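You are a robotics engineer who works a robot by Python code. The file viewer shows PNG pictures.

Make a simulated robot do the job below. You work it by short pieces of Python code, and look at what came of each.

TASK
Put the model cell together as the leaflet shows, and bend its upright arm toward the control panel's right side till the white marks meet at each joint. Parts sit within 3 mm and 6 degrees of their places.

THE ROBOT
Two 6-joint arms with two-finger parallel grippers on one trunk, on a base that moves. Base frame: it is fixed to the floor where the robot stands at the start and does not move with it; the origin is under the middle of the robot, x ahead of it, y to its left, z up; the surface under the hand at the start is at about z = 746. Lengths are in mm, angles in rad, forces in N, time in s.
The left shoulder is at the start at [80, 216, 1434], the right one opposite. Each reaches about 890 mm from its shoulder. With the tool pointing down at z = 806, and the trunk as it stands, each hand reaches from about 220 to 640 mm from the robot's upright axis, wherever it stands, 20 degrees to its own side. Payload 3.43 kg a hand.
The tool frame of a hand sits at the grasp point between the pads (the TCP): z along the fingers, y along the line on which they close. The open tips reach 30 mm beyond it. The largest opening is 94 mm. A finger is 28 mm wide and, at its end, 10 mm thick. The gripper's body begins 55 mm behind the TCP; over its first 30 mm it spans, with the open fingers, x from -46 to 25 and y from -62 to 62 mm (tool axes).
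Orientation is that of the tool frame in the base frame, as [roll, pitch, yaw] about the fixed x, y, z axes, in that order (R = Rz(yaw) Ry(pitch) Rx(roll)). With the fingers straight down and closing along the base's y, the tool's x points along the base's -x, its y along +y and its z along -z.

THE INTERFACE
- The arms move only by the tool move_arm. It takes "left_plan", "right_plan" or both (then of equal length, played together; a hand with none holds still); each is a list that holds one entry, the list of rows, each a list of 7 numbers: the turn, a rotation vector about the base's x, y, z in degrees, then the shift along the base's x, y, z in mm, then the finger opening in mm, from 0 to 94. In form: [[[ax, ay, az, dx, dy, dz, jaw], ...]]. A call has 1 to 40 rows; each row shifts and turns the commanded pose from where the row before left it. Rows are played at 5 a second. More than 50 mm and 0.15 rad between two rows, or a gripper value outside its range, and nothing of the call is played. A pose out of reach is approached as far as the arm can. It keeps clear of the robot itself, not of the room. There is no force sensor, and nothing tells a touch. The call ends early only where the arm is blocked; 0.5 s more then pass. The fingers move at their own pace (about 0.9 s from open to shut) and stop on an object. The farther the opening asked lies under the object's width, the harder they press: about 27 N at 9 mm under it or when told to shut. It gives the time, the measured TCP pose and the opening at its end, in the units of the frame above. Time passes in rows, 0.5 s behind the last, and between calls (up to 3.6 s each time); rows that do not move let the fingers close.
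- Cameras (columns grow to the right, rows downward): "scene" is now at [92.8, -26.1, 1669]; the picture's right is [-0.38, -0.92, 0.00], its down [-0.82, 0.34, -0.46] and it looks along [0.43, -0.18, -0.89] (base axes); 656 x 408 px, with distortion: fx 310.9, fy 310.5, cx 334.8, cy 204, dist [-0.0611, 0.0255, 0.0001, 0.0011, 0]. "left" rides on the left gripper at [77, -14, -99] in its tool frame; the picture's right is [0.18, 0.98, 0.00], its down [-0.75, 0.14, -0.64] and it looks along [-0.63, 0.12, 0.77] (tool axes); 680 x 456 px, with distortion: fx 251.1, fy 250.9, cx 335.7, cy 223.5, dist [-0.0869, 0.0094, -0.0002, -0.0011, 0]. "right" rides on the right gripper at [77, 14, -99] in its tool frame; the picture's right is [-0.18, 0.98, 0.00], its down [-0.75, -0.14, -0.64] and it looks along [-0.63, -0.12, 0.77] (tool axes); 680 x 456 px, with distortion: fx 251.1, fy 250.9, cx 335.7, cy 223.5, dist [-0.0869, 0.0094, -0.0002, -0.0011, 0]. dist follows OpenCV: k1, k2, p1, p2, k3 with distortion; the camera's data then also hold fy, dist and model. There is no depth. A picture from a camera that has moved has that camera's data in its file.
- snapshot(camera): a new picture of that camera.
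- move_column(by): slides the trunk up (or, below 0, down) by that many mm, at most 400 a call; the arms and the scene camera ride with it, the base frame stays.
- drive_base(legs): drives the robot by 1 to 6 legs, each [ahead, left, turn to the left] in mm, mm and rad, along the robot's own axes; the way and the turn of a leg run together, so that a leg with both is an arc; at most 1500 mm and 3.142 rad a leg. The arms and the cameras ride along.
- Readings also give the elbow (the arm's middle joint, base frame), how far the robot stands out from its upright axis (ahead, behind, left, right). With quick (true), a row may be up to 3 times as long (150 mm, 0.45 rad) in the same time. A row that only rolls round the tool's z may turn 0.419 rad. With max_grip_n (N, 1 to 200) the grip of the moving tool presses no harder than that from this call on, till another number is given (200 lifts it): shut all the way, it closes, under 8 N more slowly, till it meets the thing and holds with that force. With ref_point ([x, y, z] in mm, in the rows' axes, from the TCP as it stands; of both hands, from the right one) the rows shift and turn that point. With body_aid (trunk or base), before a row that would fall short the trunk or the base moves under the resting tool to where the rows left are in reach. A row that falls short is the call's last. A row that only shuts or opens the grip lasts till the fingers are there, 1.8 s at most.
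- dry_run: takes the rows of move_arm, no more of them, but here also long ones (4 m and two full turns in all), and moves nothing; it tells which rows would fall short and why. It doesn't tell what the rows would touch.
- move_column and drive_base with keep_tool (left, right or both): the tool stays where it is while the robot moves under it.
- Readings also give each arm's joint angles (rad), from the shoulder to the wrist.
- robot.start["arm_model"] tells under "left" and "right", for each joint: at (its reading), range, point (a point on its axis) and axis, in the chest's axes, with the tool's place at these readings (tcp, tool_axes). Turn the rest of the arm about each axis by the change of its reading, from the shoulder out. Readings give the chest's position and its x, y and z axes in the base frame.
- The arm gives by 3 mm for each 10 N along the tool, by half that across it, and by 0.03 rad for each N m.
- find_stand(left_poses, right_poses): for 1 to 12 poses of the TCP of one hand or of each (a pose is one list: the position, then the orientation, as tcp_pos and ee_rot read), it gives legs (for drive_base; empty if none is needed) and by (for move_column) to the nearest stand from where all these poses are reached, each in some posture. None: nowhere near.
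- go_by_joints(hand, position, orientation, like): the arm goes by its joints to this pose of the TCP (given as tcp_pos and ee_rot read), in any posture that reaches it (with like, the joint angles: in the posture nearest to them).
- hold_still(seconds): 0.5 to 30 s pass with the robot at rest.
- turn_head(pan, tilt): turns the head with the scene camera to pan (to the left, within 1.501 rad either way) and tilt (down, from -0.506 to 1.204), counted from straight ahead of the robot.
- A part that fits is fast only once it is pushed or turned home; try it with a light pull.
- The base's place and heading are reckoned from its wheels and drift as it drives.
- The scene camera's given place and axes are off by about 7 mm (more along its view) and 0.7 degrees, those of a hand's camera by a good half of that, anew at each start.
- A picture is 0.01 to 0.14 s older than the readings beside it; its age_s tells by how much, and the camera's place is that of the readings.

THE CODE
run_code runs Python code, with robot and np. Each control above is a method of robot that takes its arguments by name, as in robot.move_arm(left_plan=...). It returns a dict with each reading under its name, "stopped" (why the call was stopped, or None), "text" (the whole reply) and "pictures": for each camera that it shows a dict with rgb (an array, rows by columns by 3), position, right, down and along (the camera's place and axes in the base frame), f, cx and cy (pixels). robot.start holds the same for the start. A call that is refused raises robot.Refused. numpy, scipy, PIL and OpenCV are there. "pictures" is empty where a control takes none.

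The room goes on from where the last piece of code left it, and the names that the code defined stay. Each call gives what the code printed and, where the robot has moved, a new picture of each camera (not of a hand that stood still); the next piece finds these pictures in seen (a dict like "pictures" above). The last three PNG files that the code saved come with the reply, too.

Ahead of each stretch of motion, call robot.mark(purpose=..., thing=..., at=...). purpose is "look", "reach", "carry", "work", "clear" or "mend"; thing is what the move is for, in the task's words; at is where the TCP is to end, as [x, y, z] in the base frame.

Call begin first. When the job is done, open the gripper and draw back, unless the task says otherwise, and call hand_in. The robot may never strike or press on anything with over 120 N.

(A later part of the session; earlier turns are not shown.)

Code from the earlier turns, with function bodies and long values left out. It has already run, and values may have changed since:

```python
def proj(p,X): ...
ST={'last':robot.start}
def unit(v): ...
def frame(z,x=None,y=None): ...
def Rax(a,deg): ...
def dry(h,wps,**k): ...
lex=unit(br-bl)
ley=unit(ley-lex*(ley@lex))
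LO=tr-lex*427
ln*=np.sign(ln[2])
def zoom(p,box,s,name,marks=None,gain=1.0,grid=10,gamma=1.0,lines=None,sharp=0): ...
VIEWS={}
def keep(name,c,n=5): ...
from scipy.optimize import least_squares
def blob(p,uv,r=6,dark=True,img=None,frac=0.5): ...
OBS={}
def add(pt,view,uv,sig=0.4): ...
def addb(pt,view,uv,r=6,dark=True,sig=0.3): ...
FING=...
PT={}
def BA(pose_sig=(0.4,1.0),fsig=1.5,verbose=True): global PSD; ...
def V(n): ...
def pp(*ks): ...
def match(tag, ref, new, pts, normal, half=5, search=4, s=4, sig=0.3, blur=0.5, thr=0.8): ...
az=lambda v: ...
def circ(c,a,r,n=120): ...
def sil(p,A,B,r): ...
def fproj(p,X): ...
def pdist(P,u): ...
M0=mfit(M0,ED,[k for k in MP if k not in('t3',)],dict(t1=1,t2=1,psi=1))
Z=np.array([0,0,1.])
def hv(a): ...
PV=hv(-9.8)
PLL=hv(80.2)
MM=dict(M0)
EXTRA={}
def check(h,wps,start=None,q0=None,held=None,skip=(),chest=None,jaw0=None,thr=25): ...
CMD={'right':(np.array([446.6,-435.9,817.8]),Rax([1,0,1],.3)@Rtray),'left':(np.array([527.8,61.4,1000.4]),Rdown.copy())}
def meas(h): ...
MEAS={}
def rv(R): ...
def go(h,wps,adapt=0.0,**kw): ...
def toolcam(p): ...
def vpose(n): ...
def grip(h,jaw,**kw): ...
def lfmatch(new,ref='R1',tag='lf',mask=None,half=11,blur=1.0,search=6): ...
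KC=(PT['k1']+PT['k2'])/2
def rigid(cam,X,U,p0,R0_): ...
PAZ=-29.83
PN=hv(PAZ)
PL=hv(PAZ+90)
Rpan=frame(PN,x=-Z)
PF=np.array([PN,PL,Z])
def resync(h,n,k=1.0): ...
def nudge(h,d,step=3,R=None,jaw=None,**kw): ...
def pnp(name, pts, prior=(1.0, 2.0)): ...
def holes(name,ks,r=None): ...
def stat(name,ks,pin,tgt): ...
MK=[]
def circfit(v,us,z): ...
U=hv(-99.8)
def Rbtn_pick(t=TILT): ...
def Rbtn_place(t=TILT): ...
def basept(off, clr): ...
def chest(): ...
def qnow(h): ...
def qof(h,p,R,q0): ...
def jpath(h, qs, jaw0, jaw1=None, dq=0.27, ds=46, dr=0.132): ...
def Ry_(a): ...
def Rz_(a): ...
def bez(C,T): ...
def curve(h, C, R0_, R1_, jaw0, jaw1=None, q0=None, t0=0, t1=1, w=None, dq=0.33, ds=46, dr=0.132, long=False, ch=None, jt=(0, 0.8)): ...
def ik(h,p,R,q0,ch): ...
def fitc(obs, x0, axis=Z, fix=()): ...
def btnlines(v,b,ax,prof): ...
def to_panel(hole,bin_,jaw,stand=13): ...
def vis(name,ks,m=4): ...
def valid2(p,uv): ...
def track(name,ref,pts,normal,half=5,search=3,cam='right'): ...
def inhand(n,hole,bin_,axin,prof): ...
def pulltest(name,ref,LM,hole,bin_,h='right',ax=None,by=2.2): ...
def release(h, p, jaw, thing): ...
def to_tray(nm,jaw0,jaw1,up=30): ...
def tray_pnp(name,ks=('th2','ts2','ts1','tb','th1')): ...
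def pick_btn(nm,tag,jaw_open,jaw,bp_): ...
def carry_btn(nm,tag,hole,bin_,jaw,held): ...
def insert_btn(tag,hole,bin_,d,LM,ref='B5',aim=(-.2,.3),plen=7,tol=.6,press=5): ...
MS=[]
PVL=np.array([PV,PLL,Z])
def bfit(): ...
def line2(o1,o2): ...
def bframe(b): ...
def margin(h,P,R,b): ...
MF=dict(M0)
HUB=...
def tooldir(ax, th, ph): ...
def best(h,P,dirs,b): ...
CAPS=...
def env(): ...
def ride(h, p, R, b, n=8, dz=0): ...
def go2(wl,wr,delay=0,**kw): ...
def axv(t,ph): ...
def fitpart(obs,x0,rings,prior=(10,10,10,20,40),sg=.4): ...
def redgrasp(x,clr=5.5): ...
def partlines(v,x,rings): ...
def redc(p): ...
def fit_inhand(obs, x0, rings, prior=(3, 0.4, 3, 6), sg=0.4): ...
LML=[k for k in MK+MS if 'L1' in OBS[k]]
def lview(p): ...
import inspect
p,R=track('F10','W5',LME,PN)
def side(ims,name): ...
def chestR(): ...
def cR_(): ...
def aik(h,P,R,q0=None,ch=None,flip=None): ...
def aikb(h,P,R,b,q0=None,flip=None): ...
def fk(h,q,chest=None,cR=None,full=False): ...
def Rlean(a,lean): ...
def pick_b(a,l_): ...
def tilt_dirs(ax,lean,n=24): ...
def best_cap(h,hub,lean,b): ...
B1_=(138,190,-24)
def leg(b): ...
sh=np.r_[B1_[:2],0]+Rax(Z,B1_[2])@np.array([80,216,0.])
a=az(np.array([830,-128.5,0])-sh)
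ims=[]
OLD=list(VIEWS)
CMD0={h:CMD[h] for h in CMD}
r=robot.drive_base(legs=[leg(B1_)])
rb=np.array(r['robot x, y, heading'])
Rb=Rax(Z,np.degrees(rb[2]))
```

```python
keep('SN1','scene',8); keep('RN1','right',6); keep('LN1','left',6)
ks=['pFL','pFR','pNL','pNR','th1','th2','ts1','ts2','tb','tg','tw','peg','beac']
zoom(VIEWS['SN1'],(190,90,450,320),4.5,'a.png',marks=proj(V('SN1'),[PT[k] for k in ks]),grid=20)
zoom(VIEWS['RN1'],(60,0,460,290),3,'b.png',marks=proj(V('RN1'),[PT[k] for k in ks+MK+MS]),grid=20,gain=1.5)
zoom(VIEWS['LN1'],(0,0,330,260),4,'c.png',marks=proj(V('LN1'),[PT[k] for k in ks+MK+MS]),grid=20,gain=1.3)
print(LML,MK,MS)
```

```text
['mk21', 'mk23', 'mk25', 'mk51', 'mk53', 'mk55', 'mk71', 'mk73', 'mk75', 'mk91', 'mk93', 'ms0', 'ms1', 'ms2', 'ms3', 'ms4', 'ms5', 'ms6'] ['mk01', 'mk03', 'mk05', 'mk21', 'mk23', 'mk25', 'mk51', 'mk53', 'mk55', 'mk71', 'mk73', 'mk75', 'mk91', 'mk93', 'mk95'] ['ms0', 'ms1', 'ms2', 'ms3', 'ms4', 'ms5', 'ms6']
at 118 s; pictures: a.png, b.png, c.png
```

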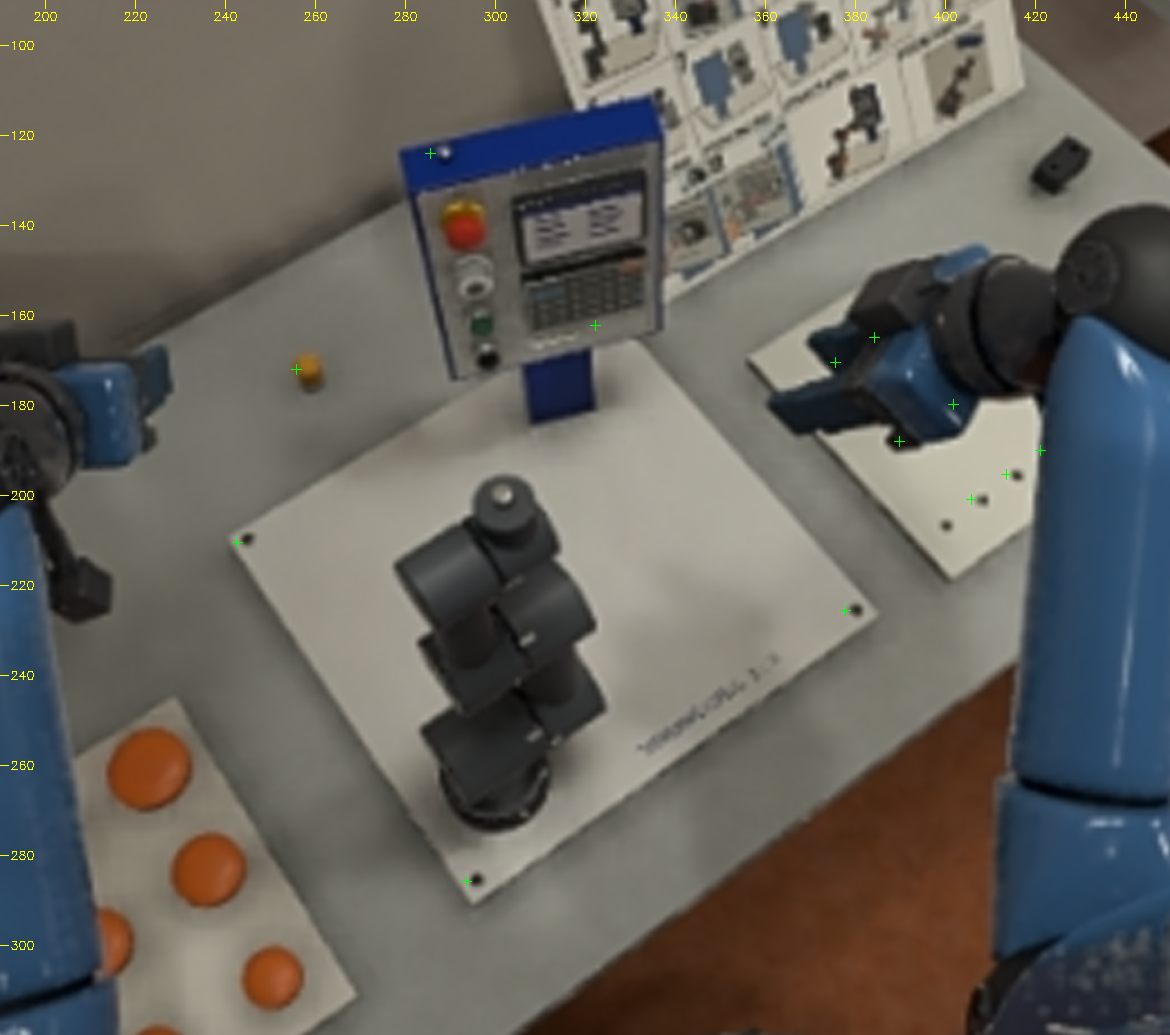

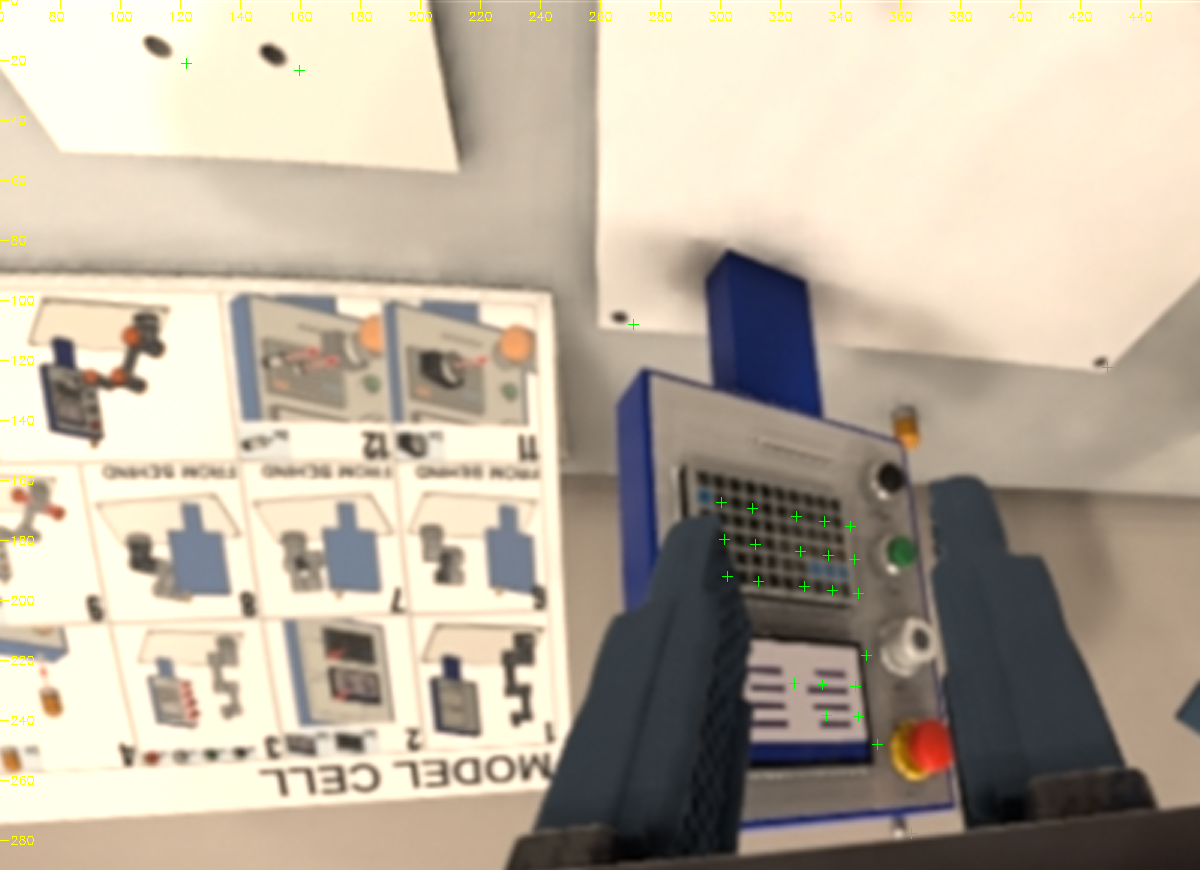

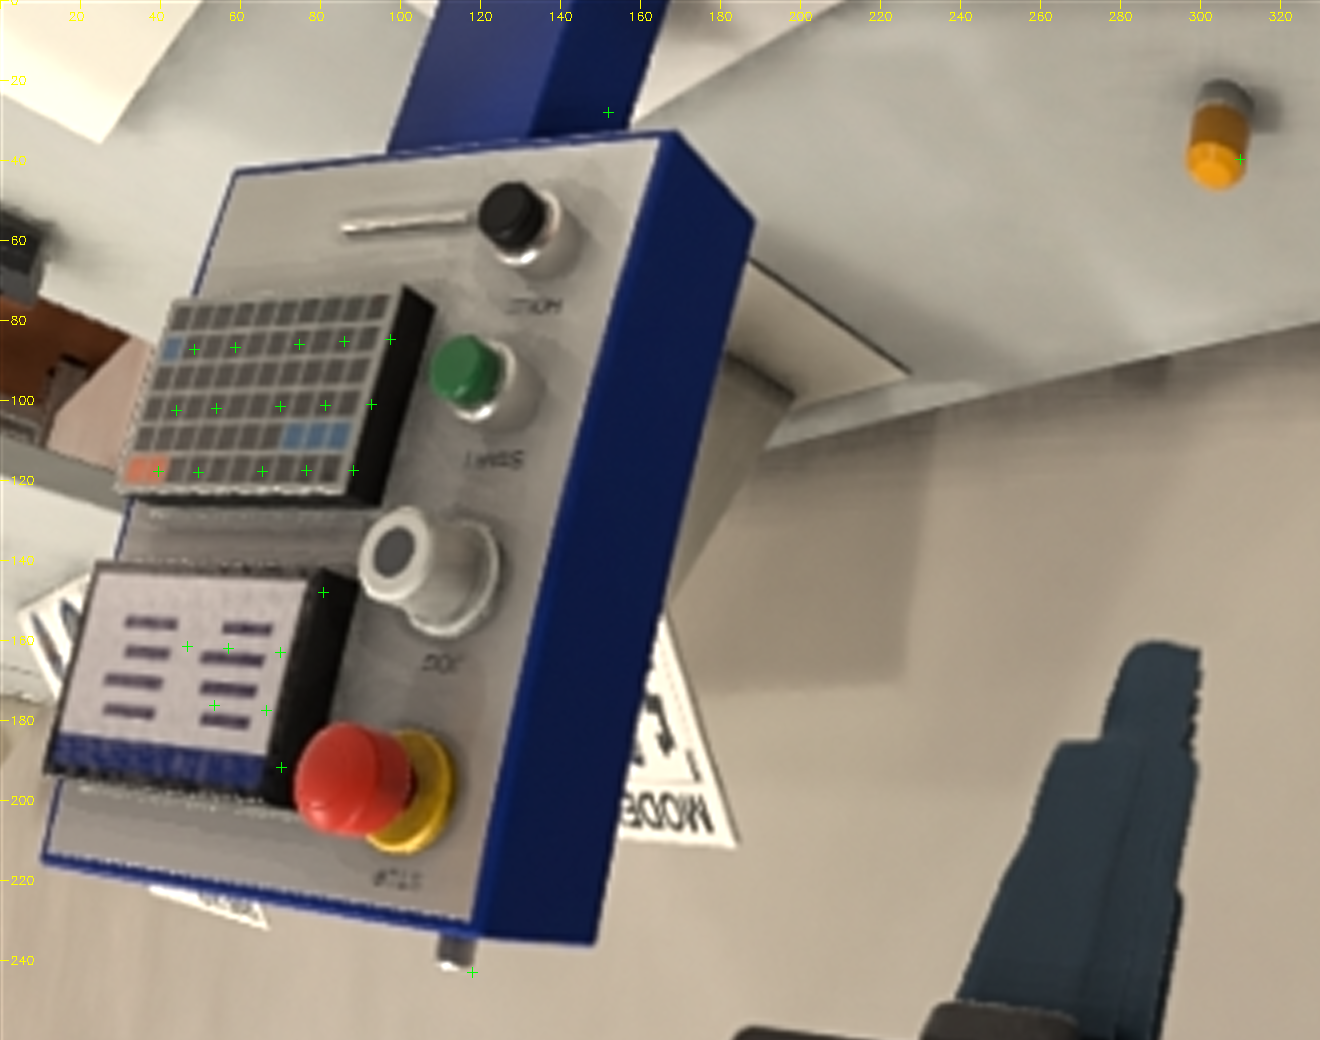

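```python
for k,u in dict(pFL=(245,210),pNL=(296,285.5),pNR=(380.3,225.5),tg=(408.5,201),tw=(416,195.5)).items():
    pass
print({k:proj(V('SN1'),PT[k])[0] for k in('tb','tg','tw')},{k:proj(V('RN1'),PT[k])[0] for k in('th1','th2','ts1','ts2')})
for k,u in dict(pFL=(245,210),pNL=(296,285.5),pNR=(380.3,225.5)).items(): addb(k,'SN1',u,3.5)
add('peg','SN1',blob(VIEWS['SN1'],(288.8,123.7),3.5,dark=False),.5)
addb('pFR','RN1',(266.5,105.7),5); addb('pFL','RN1',(426.8,120.7),4)
def reframe(t,deg,c=np.array([600,-100,0.]),views=None,pts=True):
    global PV,PLL,U,PVL,LO,lex,ley,ln,KC,PN,PL,PF,Rpan,PAZ
    R=Rax(Z,deg); T=lambda X:(np.array(X,float)-c)@R.T+c+np.r_[t[:2],0]
    for n in views:
        p=VIEWS[n]; p['position']=T(p['position'])
        for k in('right','down','along'): p[k]=R@np.array(p[k],float)
        if 'tp' in p: p['tp']=T(p['tp']); p['tR']=R@p['tR']
    if pts:
        for k in PT: PT[k]=T(PT[k])
    for m in {id(m):m for m in(M0,MM,MF)}.values():
        m['bx'],m['by']=map(float,T([m['bx'],m['by'],0])[:2]); m['psi']+=deg
    for k in CAPS: CAPS[k]=T(CAPS[k])
    for k in HUB: HUB[k]=(T(HUB[k][0]),R@HUB[k][1])
    PV,PLL=R@PV,R@PLL; U=-PLL; PVL=np.array([PV,PLL,Z]); LO=T(LO); lex,ley,ln=R@lex,R@ley,R@ln
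    KC=T(KC); PAZ+=deg; PN=hv(PAZ); PL=hv(PAZ+90); PF=np.array([PN,PL,Z]); Rpan=frame(PN,x=-Z)
print(PVL)
def fit_epoch(obs,c=np.array([600,-100,0.])):
    def res(x):
        o=[]
        for v,X,u in obs: o+=list(fproj(V(v),[(X-c)@Rax(Z,x[2]).T+c+np.r_[x[:2],0]])[0]-u)
        return np.array(o)
    s=least_squares(res,np.zeros(3),loss='soft_l1'); print(s.x,s.fun); return s.x
ob=[(v,PT[k],OBS[k][v][0]) for k in OBS for v in('SN1','RN1') if v in OBS[k]]
ob+=[('LN1',PT['peg'],np.array([113.6,240.6])),('RN1',PT['peg'],np.array([359.5,277.5]))]
x=fit_epoch(ob); print(len({id(VIEWS[n]) for n in OLD}),len(OLD)); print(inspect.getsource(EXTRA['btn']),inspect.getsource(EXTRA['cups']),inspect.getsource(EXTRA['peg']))
```

```text
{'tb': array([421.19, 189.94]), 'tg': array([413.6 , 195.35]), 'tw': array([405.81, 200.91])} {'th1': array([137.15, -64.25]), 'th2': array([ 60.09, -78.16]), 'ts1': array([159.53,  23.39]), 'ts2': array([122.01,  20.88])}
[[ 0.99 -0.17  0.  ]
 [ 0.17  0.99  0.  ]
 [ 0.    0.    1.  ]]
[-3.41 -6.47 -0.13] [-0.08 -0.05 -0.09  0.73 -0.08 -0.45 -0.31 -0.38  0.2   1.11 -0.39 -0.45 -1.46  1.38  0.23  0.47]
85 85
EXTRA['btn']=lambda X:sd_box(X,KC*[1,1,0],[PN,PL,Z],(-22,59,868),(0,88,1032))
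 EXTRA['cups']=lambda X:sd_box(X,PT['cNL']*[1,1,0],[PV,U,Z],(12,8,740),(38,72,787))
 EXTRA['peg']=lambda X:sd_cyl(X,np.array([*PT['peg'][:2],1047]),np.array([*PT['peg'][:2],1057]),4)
at 118 s; pictures: none, as the robot has not moved
```

```python
reframe(x[:2],x[2],views=OLD); DRIFT=[x.copy()]
src=inspect.getsource(BA)
src=src.replace("*[PT[k] for k in pts]]); o=18","*[PT[k] for k in pts],np.zeros(3)]); o=18")
src=src.replace("X=x[o:].reshape(-1,3); out=[]; sp={}","X=x[o:-3].reshape(-1,3); out=[]; sp={}; cc0=np.array([600,-100,0.]); Xo=(X-cc0-np.r_[x[-3:-1],0])@Rax(Z,x[-1]/10)+cc0")
src=src.replace("c=((X[I]-p['position'])@RC[v]","c=(((Xo if v in OLDS else X)[I]-p['position'])@RC[v]")
src=src.replace("        return sp if split else","        out.append(x[-3:]/10)\n        return sp if split else")
src=src.replace("Sp[row:row+2,o+3*j:o+3*j+3]=1; row+=2","Sp[row:row+2,o+3*j:o+3*j+3]=1; Sp[row:row+2,-3:]=1; row+=2")
src=src.replace("    from scipy.optimize._numdiff","    Sp[row:row+3,-3:]=1\n    from scipy.optimize._numdiff")
src=src.replace("    sp=res(x,True)\n","    sp=res(x,True); print('epoch',x[-3:],sd[-3:]); reframe(x[-3:-1],x[-1]/10,views=OLD,pts=False)\n    for k in PT:\n        if k not in idx: PT[k]=(PT[k]-[600,-100,0])@Rax(Z,x[-1]/10).T+[600+x[-3],-100+x[-2],0]\n")
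src=src.replace("        for v in vs:\n            n=np.linalg","        for v in vs:\n            if v in OLDS and verbose!=2 and v[0]!='L': continue\n            n=np.linalg")
OLDS=set(OLD); BAsrc=src; exec(src)
addb('ts1','RN1',(151,18),9); addb('ts2','RN1',(112.5,15.5),9)
addb('tg','SN1',(416,195.5),3); addb('tw','SN1',(408.5,201),3)
add('peg','LN1',(113.6,240.9),.7)
print({k:list(OBS[k]) for k in('mk53','ms2')})
match('','B5','LN1',[k for k in MK+MS if 'B5' in OBS[k]],PN,half=6,search=3,thr=.7,blur=.7)
match('','W5','LN1',[k for k in MK+MS if 'W5' in OBS[k] and 'LN1' not in OBS[k]],PN,half=6,search=3,thr=.7,blur=.7)
match('','L1','RN1',[k for k in MK+MS if 'L1' in OBS[k] and proj(V('RN1'),PT[k])[0][0]>312],PN,half=6,search=3,thr=.7,blur=.8)
lfmatch('RN1',mask=lambda u:u[0]<235 and u[1]<262); lfmatch('SN1',mask=lambda u:u[0]>340 or u[1]<108,blur=2.5)
print(FING)
```

```text
{'mk53': ['R13', 'R14', 'R17', 'B5', 'G5', 'W9', 'L1'], 'ms2': ['W5', 'G5', 'B5', 'W9', 'E5', 'L1', 'E9p']}
no lf502_358 0.833362
no lf682_394 0.76474285
leaflet pts 57
no lf466_214 0.7307998
no lf538_214 0.8172447
no lf502_286 0.84995085
no lf502_358 0.6901169
no lf682_394 0.43755218
no lf754_394 0.76503444
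no lf430_430 0.9529198
leaflet pts 60
{'right': [((14, -47, 30), (252, 179.5)), ((-14, -47, 30), (267.5, 216)), ((14, 47, 30), (422.5, 152.7)), ((-14, 47, 30), (420.8, 195))]}
at 118 s; pictures: none, as the robot has not moved
```

```python
FING['left']=[((14,-47,30),(256,155.5)),((-14,-47,30),(256.5,194)),((14,47,30),(417,182)),((-14,47,30),(402,216.5))]
BA(); pp('peg','beac','pFL','pNL','pNR','pFR')
def fingmarks(p,g,oy=0): return fproj(toolcam(p),[[x,s*g/2+oy,30.] for x in(14,-14) for s in(1,-1)])
p=VIEWS['LN1']
side([zoom(p,(270,150,410,230),6,None,gain=1.6,marks=fingmarks(p,43.6)),zoom(p,(285,10,325,55),10,None,gain=1.3,marks=proj(V('LN1'),PT['beac']))],'a.png')
```

```text
Traceback (most recent call last):
  File "code96", line 2, in <module>
    BA(); pp('peg','beac','pFL','pNL','pNR','pFR')
    ~~^^
  File "code12", line 44, in pj
    x=c[...,0]/c[...,2]; y=c[...,1]/c[...,2]; k1,k2,p1,p2,k3=p['dist']; r2=x*x+y*y; f=1+k1*r2+k2*r2*r2
                                                             ~^^^^^^^^
IndexError: only integers, slices (`:`), ellipsis (`...`), numpy.newaxis (`None`) and integer or boolean arrays are valid indices
at 118 s; pictures: none, as the robot has not moved
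```

```python
BAsrc=BAsrc.replace("pj(R0,cc)","pj(VIEWS['R0'],cc)"); exec(BAsrc)
BA(); pp('peg','beac','pFL','pNL','pNR','pFR')
def fingmarks(p,g,oy=0): return fproj(toolcam(p),np.array([[x,s*g/2+oy,30.] for x in(14,-14) for s in(1,-1)]))
p=VIEWS['LN1']
side([zoom(p,(270,150,410,230),6,None,gain=1.6,marks=fingmarks(p,43.6)),zoom(p,(285,10,325,55),10,None,gain=1.3,marks=proj(V('LN1'),PT['beac']))],'a.png')
```

```text
right [ -1.88  -1.65   3.55  -4.53   2.89 -13.1 ] sd [0.17 0.2  0.17 0.82 0.62 0.46]
left [ 1.14 -2.17 -4.45 -5.55 -4.6   2.3 ] sd [0.56 0.57 0.61 1.87 1.87 1.41]
scene [ 1.28 -8.33 -0.01  1.97 -5.4  -9.67] sd [1.5  1.81 0.97 1.82 1.53 1.03]
epoch [-1.19 -0.4  -0.72] [0.48 0.44 0.6 ]
L0b 2 med 0.07 eps [-0.05 -0.09  0.01  0.26 -0.1   0.03] bad []
L1 23 med 0.07 eps [ 0.47  0.04  0.2  -0.47  0.9   0.8 ] bad []
LN1 17 med 0.12 eps [-0.17  0.47 -0.3  -0.37 -0.68 -0.71] bad []
RN1 74 med 0.10 eps [ 0.04  0.39  0.16 -0.94 -0.37 -0.25] bad [('lf106_394', np.float64(1.7))]
SN1 57 med 0.20 eps [ 0.02 -0.06  0.05  0.34  0.14 -0.39] bad []
fing right [-1.31 -1.82 -0.17 -0.55 -3.98 -1.51 -3.55 -0.4 ]
fing left [ 0.22 -2.02  0.35  0.69 -1.02 -1.92 -1.7  -0.52]
peg [ 687.95 -206.75 1055.86] sd [0.67 0.74 0.45]
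beac [ 825.24 -136.52  764.38] sd [1.85 1.1  1.32]
pFL [746.85 -11.47 753.12] sd [0.73 0.64 0.36]
pNL [441.93  42.12 753.12] sd [0.74 0.65 0.37]
pNR [ 385.71 -277.62  753.12] sd [0.55 0.67 0.36]
pFR [ 690.75 -331.74  753.12] sd [0.69 0.58 0.37]
at 118 s; pictures: a.png
```

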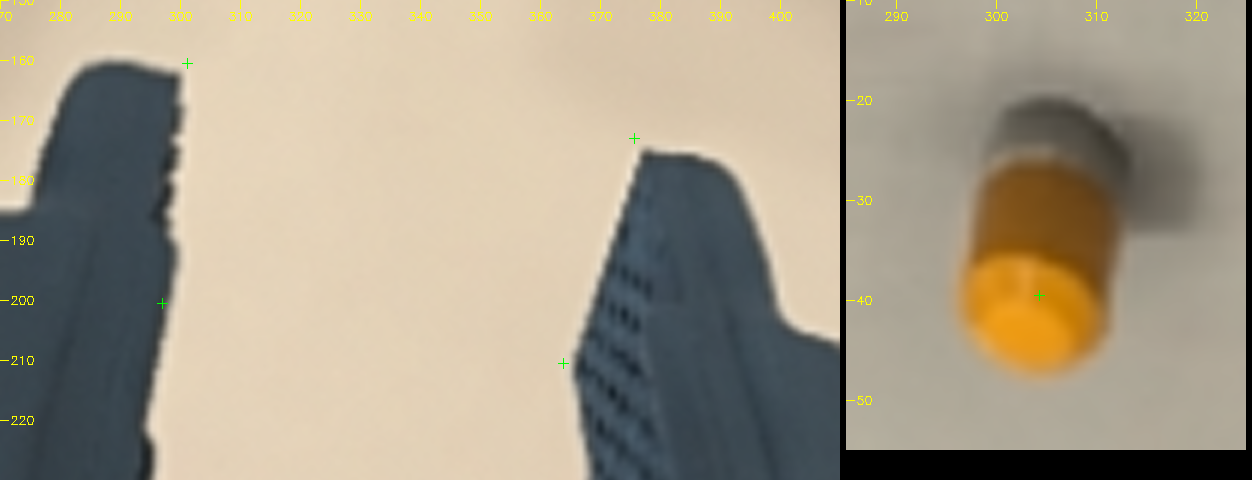

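```python
def column(by,**kw):
    z0=chest()[2]; r=robot.move_column(by=float(by),**kw); ST['last']=r
    for h in CMD:
        if kw.get('keep_tool') not in(h,'both'): CMD[h]=(CMD[h][0]+Z*by,CMD[h][1])
        pm,Rm=meas(h); print(h,'at',pm,'err',pm-CMD[h][0],rv(Rm@CMD[h][1].T))
    print('chest',chest(),r['stopped'],r['time_s'])
for h,n in(('left','LN1'),('right','RN1')): resync(h,n,.8)
robot.mark(purpose='reach',thing='amber beacon',at=[816,-128.4,776])
column(-150)
p=keep('LN2','left',6); keep('RN2','right',5); keep('SN2','scene',6)
u=proj(V('LN2'),PT['beac'])[0]
zoom(p,(u[0]-30,u[1]-40,u[0]+30,u[1]+25),12,'a.png',gain=1.3,marks=[u]);
```

```text
true-cmd [-1.   1.5 -2.4] [-0.05 -0.14  0.41]
true-cmd [1.08 1.13 0.14] [0.09 0.14 0.3 ]
right at [ 432.04 -264.9   875.38] err [-0.38 -0.22  0.27] [ 0.02 -0.02  0.04]
left at [731.55  22.79 868.97] err [-0.67  0.75  0.9 ] [ 0.1  -0.02  0.08]
chest [ 134.7  183.5 1285.1] None 120.4
at 120 s; pictures: scene, right, left, a.png
```

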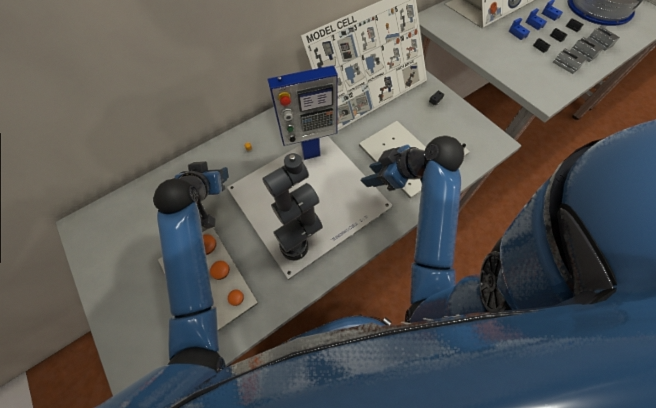

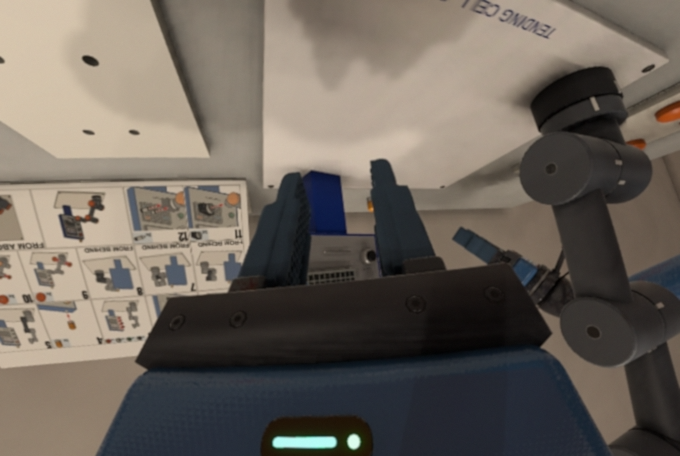

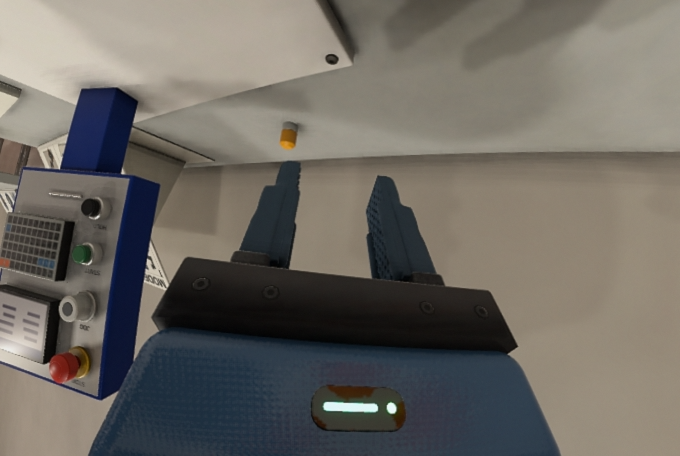

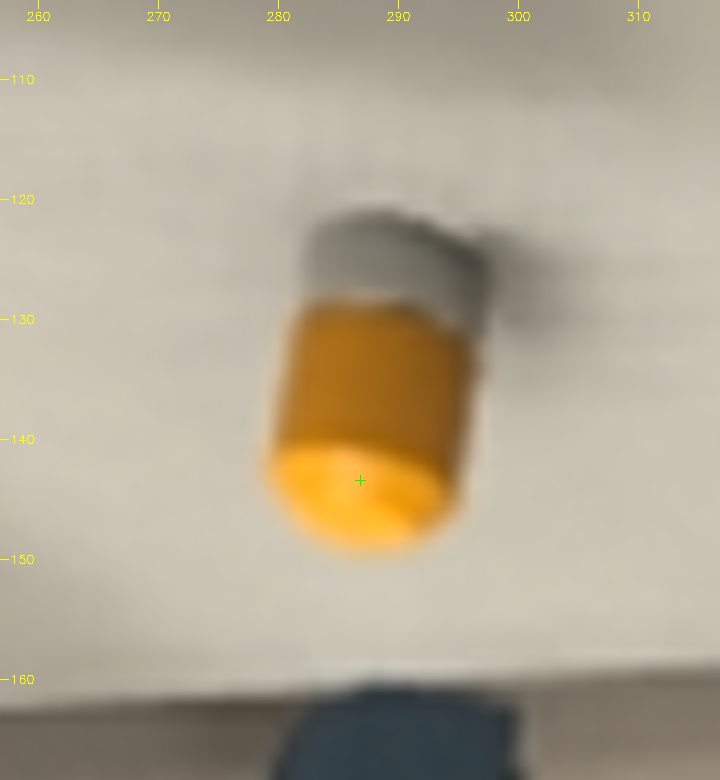

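```python
addb('pFL','LN2',(331.5,59),10)
match('','LN1','LN2',[k for k in vis('LN2',MK+MS,6) if 'LN1' in OBS[k]],PN,half=6,search=3,thr=.7,blur=.7)
addb('pNL','RN2',(648.5,69),10); addb('ts1','RN2',(134,132),9); addb('ts2','RN2',(88.5,132),9); addb('th1','RN2',(90.5,60.5),13)
lfmatch('RN2',mask=lambda u:u[0]<235 and u[1]<290 and (u[0]<140 or u[1]<240))
for k in('pFL','pNL','pNR'): addb(k,'SN2',proj(V('SN2'),PT[k])[0],3.5)
add('peg','SN2',blob(VIEWS['SN2'],proj(V('SN2'),PT['peg'])[0],3.5,dark=False),.5)
lfmatch('SN2',mask=lambda u:u[0]>342 or u[1]<60,blur=2.5)
addb('hS','R22',(462.2,74),6); addb('hE','R22',(490.6,171.5),6.5); addb('hW','R22',(518.6,271.3),6.5); addb('pNL','R22',(511.7,46.5),6); addb('pFR','R22',proj(V('R22'),PT['pFR'])[0],5); addb('pFL','R22',proj(V('R22'),PT['pFL'])[0],4)
addb('hS','RN1',(497,26),7); addb('hE','RN1',(541,141),7.5); addb('hW','RN1',(587.5,269),8)
addb('hS','RN2',(550.5,169),8); addb('hE','RN2',(593.5,332),9)
BA(); pp('peg','hS','hE','hW')
obs=[('LN2',0,[(284,121.8),(288,120.6),(292,121.6),(296,123.6),(297.8,126)]),('LN2',1,[(283,128.3),(288,128.2),(293,129.5),(296,131.8)]),('LN2',2,[(279,142),(281,140.6),(286,140.3),(291,141.8),(294.8,145)]),
('LN1',0,[(301,21),(305,19.6),(310,21.5),(313,25.5)]),('LN1',1,[(300,26.3),(304,25.6),(309,27.4)]),('LN1',2,[(296.6,38.5),(300,35.6),(304,35.3),(309,37.8),(311,41)]),
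('L5',0,[(247,63),(251,61.4),(255,63.2),(257.4,67)]),('L5',2,[(243.5,76),(246,74.2),(250,74.8),(254,77.5)]),('B5',2,[(440,157.2),(441.8,162),(442,167),(440.6,171.5)])]
xb=fitc(obs,[825,-136.5,741.6,10,751,10,770,10])
```

```text
no ms3 0.62040156
no lf502_358 0.8243669
leaflet pts 20
no lf466_214 0.7609345
no lf538_214 0.8027205
no lf502_358 0.75834537
no lf286_394 0.9765509
no lf682_394 0.46814317
no lf754_394 0.8078948
no lf394_430 0.96028686
leaflet pts 60
right [ -1.79  -1.7    3.65  -4.04   2.93 -13.06] sd [0.16 0.19 0.16 0.73 0.59 0.44]
left [ 0.8  -1.63 -4.48 -4.35 -3.22  3.49] sd [0.51 0.5  0.52 1.62 1.65 1.18]
scene [ 2.35 -8.81 -0.7   1.26 -6.59 -9.98] sd [1.29 1.5  0.87 1.53 1.33 0.94]
epoch [-0.24  0.77  0.26] [0.32 0.32 0.43]
L0b 2 med 0.04 eps [ 0.06 -0.07 -0.04  0.21  0.1   0.09] bad []
L1 23 med 0.07 eps [ 0.49  0.1   0.08 -0.51  0.71  0.83] bad []
LN1 17 med 0.16 eps [-0.1   0.37 -0.5  -0.16 -0.93 -0.45] bad []
LN2 16 med 0.16 eps [-0.28  0.31  0.41 -0.35  0.22 -0.33] bad []
RN1 77 med 0.10 eps [ 0.47  0.46  0.22 -0.88  0.18 -0.02] bad [('lf106_394', np.float64(1.7))]
RN2 25 med 0.10 eps [-0.12  0.2  -0.17  0.18  0.02  0.51] bad []
SN1 57 med 0.18 eps [-0.02  0.03 -0.03  0.06 -0.05 -0.5 ] bad []
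SN2 57 med 0.21 eps [ 0.05 -0.07  0.09  0.08  0.22 -0.25] bad []
fing right [-1.53 -1.63 -0.36 -0.34 -4.11 -1.34 -3.66 -0.21]
fing left [ 0.42 -2.6   0.51  0.2  -0.92 -2.58 -1.58 -1.11]
peg [ 687.63 -206.17 1055.71] sd [0.6  0.64 0.44]
hS [467.78 -85.1  839.45] sd [0.53 0.65 0.49]
hE [468.04 -84.5  964.7 ] sd [0.49 0.59 0.27]
hW [ 470.41  -71.21 1070.32] sd [1.08 1.58 0.32]
[ 825.77 -136.63  739.56    9.14  749.22    9.42  765.46    9.79] rms 0.81
at 120 s; pictures: none, as the robot has not moved
```

```python
THING='amber beacon'
Rbk=Rlean(-43,45); pg=np.array([xb[0],xb[1],775.5])-hv(-43)*11
p0,R0_=CMD['left']
w=curve('left',[p0,p0+np.array([25,-70,-10.]),pg-Rbk[:,2]*70,pg-Rbk[:,2]*12],R0_,Rbk,44,w=(0,0,0),ds=40)+[(pg,Rbk,44,12)]
check('left',w,thr=60); dry('left',w,start=CMD['left']);
```

```text
curve 5 rows, bow [0 0 0] pen 0.00
6 rows; max dq/row 0.33; limit margin 0.60; q end [-0.31  0.7  -0.    0.64  0.02 -0.55 -0.02] 
  near: [((-7.6, 5), ('finger', 'table')), ((20.5, 5), ('cam', 'table')), ((43.3, 5), ('body', 'table')), ((59.2, 5), ('elbow', 'eB'))]
every row is in reach
at 120 s; pictures: scene
```

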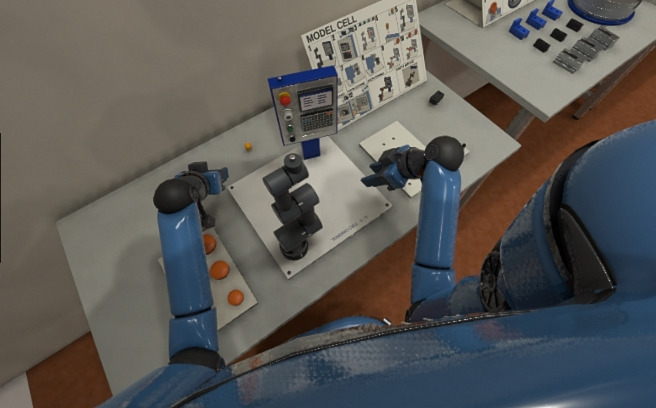

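```python
robot.mark(purpose='reach',thing=THING,at=pg.tolist())
go('left',w)
p=keep('LB1','left',5); v=V('LB1')
rings=[(xb[2],xb[3]),(xb[4],xb[5]),(xb[6],xb[7])]
zoom(p,(280,120,400,240),8,'a.png',gain=1.4,lines=[fproj(v,circ(np.array([xb[0],xb[1],z]),Z,r)) for z,r in rings]);
```

```text
left at [ 816.8  -128.36  774.92] err [-0.92  0.77 -0.58] rot err [ 0.05 -0.21 -0.27] gap 43.6 q [-0.311, 0.691, 0.0, 0.651, 0.019, -0.555, -0.03] t 122.2 chest z 1285.1
at 122 s; pictures: scene, left, a.png
```

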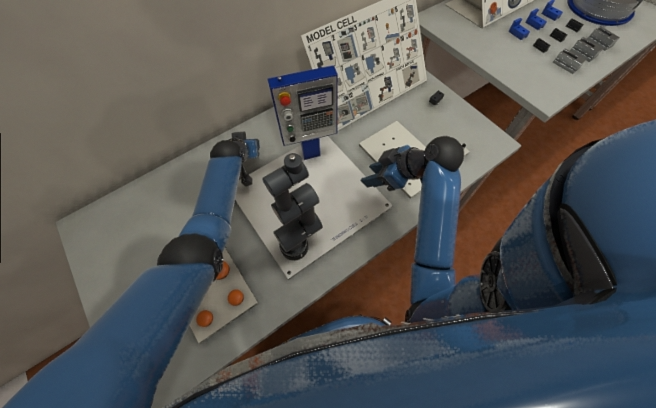

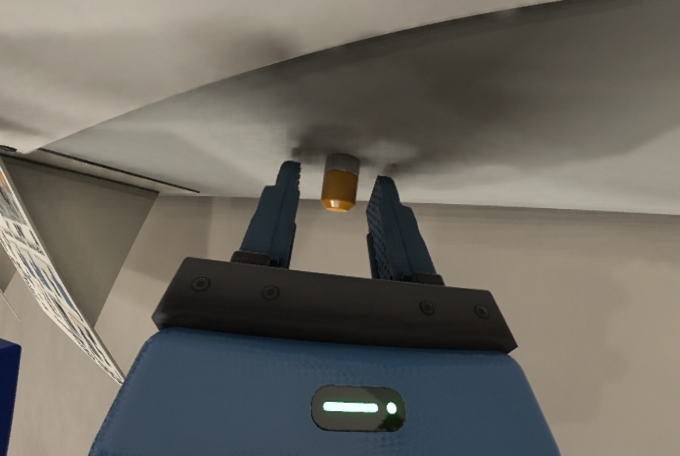

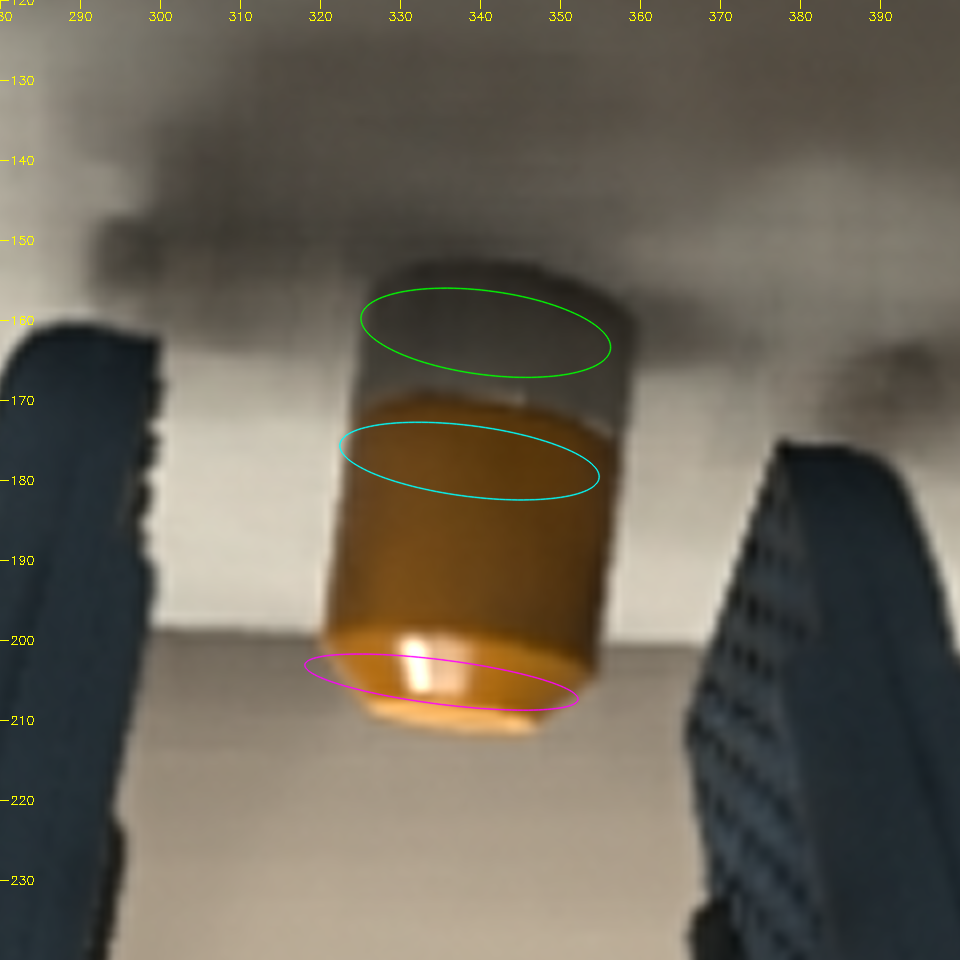

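```python
oL=[(0,[(326.5,155.5),(332,153),(340,152.4),(349,154),(356,157),(359.4,160.5)]),(1,[(325,171.5),(330,169.3),(338,168.8),(347,170.4),(356,174)]),(2,[(320.6,200),(325,198.5),(333,198.3),(342,199.5),(350,201.8),(354.8,204.5)])]
obs2=obs+[('LB1',i,u) for i,u in oL]
xb2=fitc(obs2,xb)
p_,R_=vpose('LB1'); print('in tool',R_.T@(np.r_[xb2[:2],xb2[2]]-p_))
grip('left',8)
p=keep('LB2','left',5)
zoom(p,(280,120,400,240),8,'a.png',gain=1.6,lines=[fproj(V('LB2'),circ(np.array([xb2[0],xb2[1],xb2[2+2*i]]),Z,xb2[3+2*i])) for i in range(3)]);
```

```text
[ 828.76 -138.15  736.42    9.5   745.81    9.09  763.22   10.5 ] rms 2.07
in tool [15.07  1.6  37.98]
gap 18.8 t 122.9 None
at 123 s; pictures: scene, left, a.png
```

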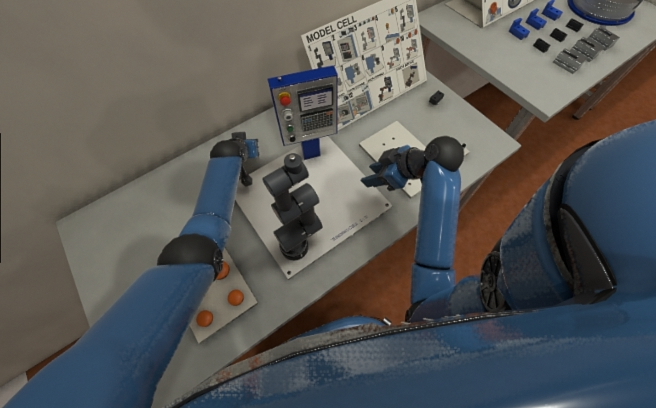

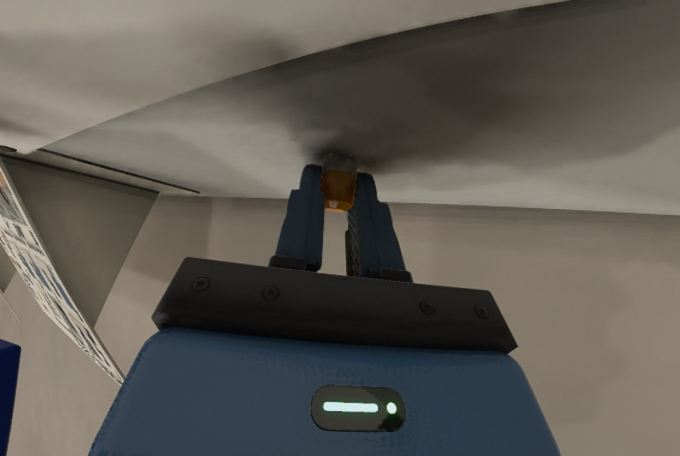

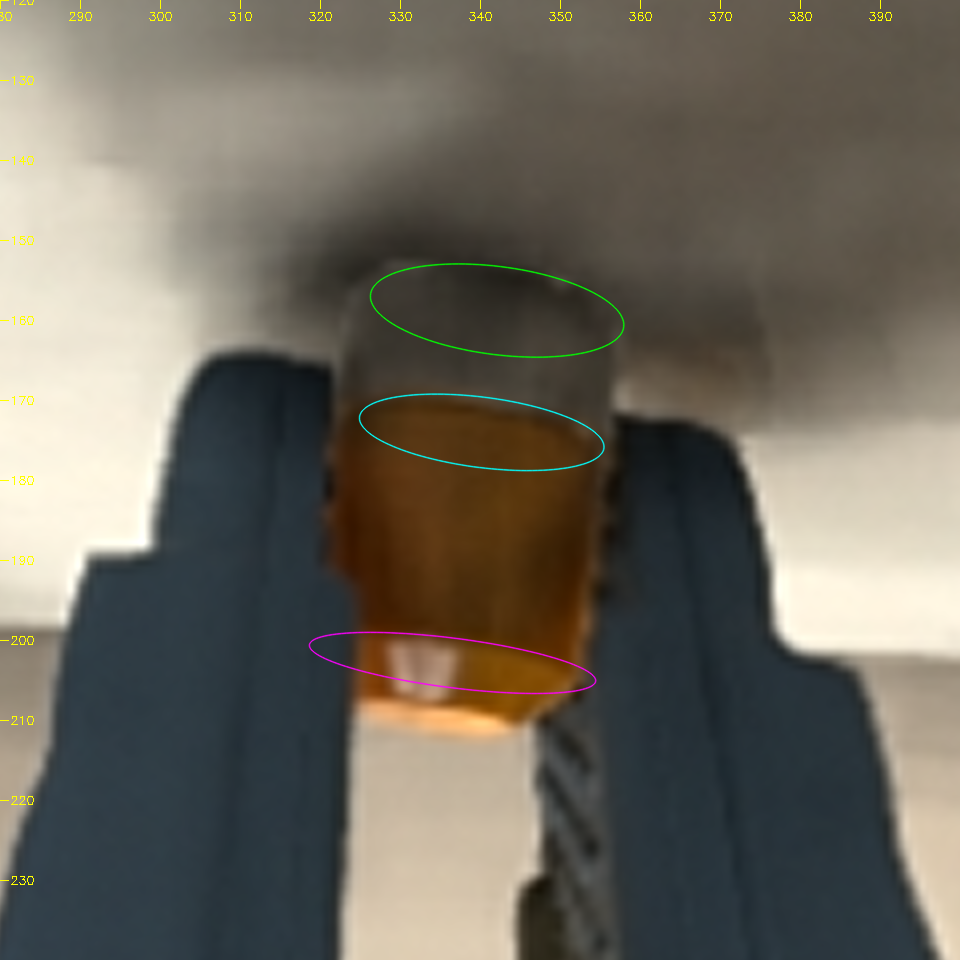

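```python
tc=toolcam(VIEWS['LB1'])
# in-hand guess from the open-finger picture, radius free and distance from the map
def fit_b(dist_prior,r0=None):
    ax=np.array([np.sin(np.radians(45)),0,np.cos(np.radians(45))])  # down, in the tool frame
    def res(x):
        o=[]
        for (i,us),h_ in zip(oL,(0,x[4],x[5])):
            P=fproj(tc,circ(x[:3]-ax*h_,ax,x[3])); o+=[pdist(P,np.array(u))/.4 for u in us]
        cs=[fproj(tc,c) for c in sil(tc,x[:3],x[:3]-ax*25,x[3])]
        o+=[min(pdist(P,np.array(u)) for P in cs)/.3 for u in[(324.9,165),(322.7,181),(321,195),(358.9,166),(357,183),(355.4,198)]]
        return np.r_[o,(x[3]-r0)/.01]
    s=least_squares(res,[15,1,35,10,9.5,26],loss='soft_l1'); x=s.x; print(r0,x,'fwd %.1f down %.1f'%((x[2]-x[0])*.7071,(x[2]+x[0])*.7071),'rms %.2f'%np.sqrt(np.mean(s.fun**2))); return x
for r0 in(9.5,9.75,10): xi=fit_b(None,r0)
p_,R_=vpose('LB1'); print(p_,MEAS['left'],'map says fwd',(np.r_[xb[:2],0]-p_)@hv(-43))
robot.mark(purpose='carry',thing=THING,at=(PT['peg']-hv(-43)*11+Z*26).tolist())
column(200)
p=keep('LB3','left',5); keep('RN3','right',5); keep('SN3','scene',5)
side([zoom(p,(305,140,375,220),8,None,gain=1.3),zoom(VIEWS['RN3'],(320,210,400,290),8,None,gain=1.5,marks=proj(V('RN3'),PT['peg']))],'a.png')
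```

```text
9.5 [18.54  1.23 30.22  9.5   9.08 24.88] fwd 8.3 down 34.5 rms 0.58
9.75 [16.93  1.63 33.68  9.75  9.32 25.54] fwd 11.8 down 35.8 rms 0.58
10 [15.32  2.04 37.13 10.    9.56 26.19] fwd 15.4 down 37.1 rms 0.58
[ 815.74 -128.23  773.89] {'cam': array([ 815.74, -128.23,  773.89]), 'fk': array([ 817.64, -129.08,  776.89]), 'rd': array([ 818.1, -127.9,  775. ])} map says fwd 13.068616260792684
right at [ 431.76 -265.64 1074.01] err [-0.66 -0.95 -1.11] [ 0.12 -0.    0.02]
left at [ 816.7  -129.94  974.73] err [-1.02 -0.81 -0.77] [ 0.05 -0.12 -0.3 ]
chest [ 135.8  182.7 1482.6] None 125.9
at 126 s; pictures: scene, right, left, a.png
```

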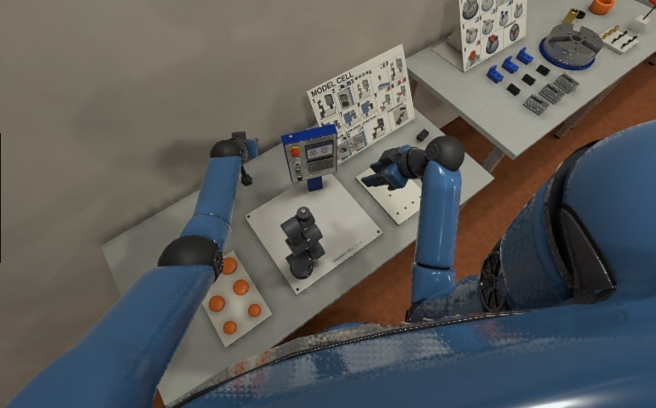

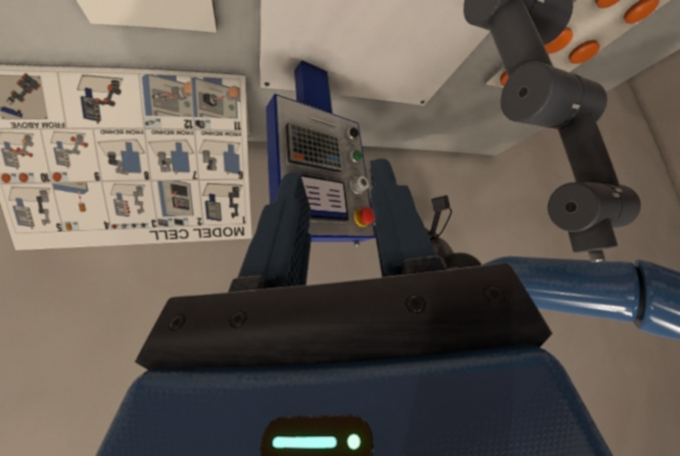

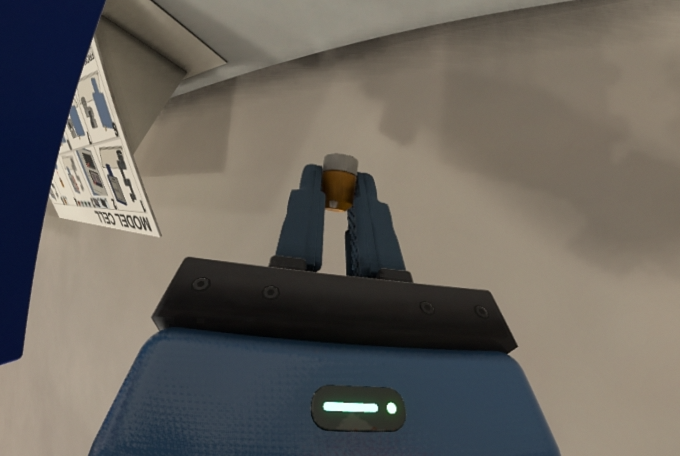

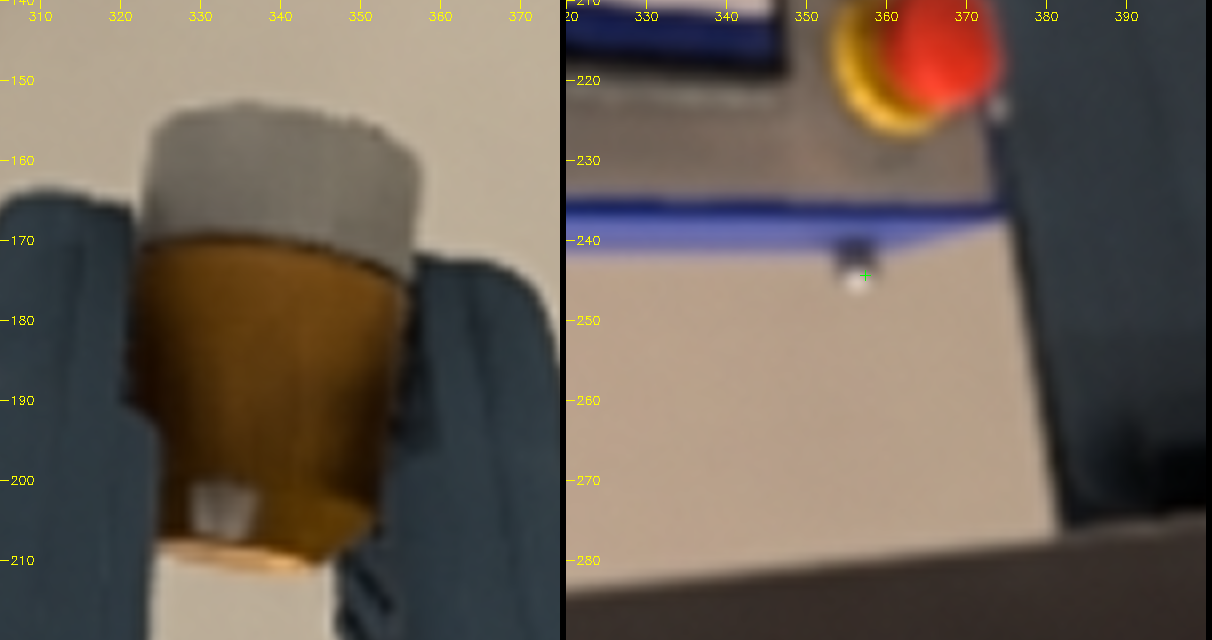

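```python
axd=np.array([np.sin(np.radians(45)),0,np.cos(np.radians(45))]); bcn=np.array([17.3,.6,32.9])
p0,R0_=CMD['left']; ph=PT['peg']+Z*5.5-Rbk@bcn
held=np.vstack([circ(bcn,axd,9.7,12),circ(bcn-axd*30,axd,9.7,12)])
w=curve('left',[p0,p0+np.array([-20,-5,110.]),ph+np.array([50,30,35.]),ph+Z*8],R0_,Rbk,8,w=(0,0,0),ds=40)+[(ph,Rbk,8,8)]
q=check('left',w,held=held,thr=50); print(ph)
```

```text
curve 6 rows, bow [0 0 0] pen 0.00
7 rows; max dq/row 0.22; limit margin 0.77; q end [-0.59  0.51 -0.    1.35 -0.21 -1.11  0.29] 
  near: [((7.1, 6), ('held', 'peg')), ((8.6, 6), ('finger', 'peg')), ((14.2, 6), ('held', 'panel')), ((18.6, 6), ('finger', 'panel')), ((30.1, 6), ('held', 'btn')), ((36.2, 6), ('finger', 'btn')), ((44.5, 6), ('held', 'keys')), ((45.9, 6), ('finger', 'keys'))]
[ 679.16 -199.08 1096.71]
at 126 s; pictures: none, as the robot has not moved
```

```python
robot.mark(purpose='carry',thing=THING,at=(ph-Z*14).tolist())
go('left',w)
p=keep('LB4','left',6); r4=keep('RN4','right',8)
side([zoom(p,(300,105,380,195),8,None,gain=1.3,marks=proj(V('LB4'),PT['peg'])),zoom(r4,(335,228,385,280),14,None,gain=1.6,marks=proj(V('RN4'),PT['peg']))],'a.png')
```

```text
left at [ 679.04 -199.23 1096.83] err [-0.12 -0.14  0.12] rot err [ 0.05 -0.1  -0.15] gap 18.8 q [-0.59, 0.517, 0.0, 1.349, -0.209, -1.107, 0.281] t 127.9 chest z 1480.9
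at 128 s; pictures: scene, left, a.png
```

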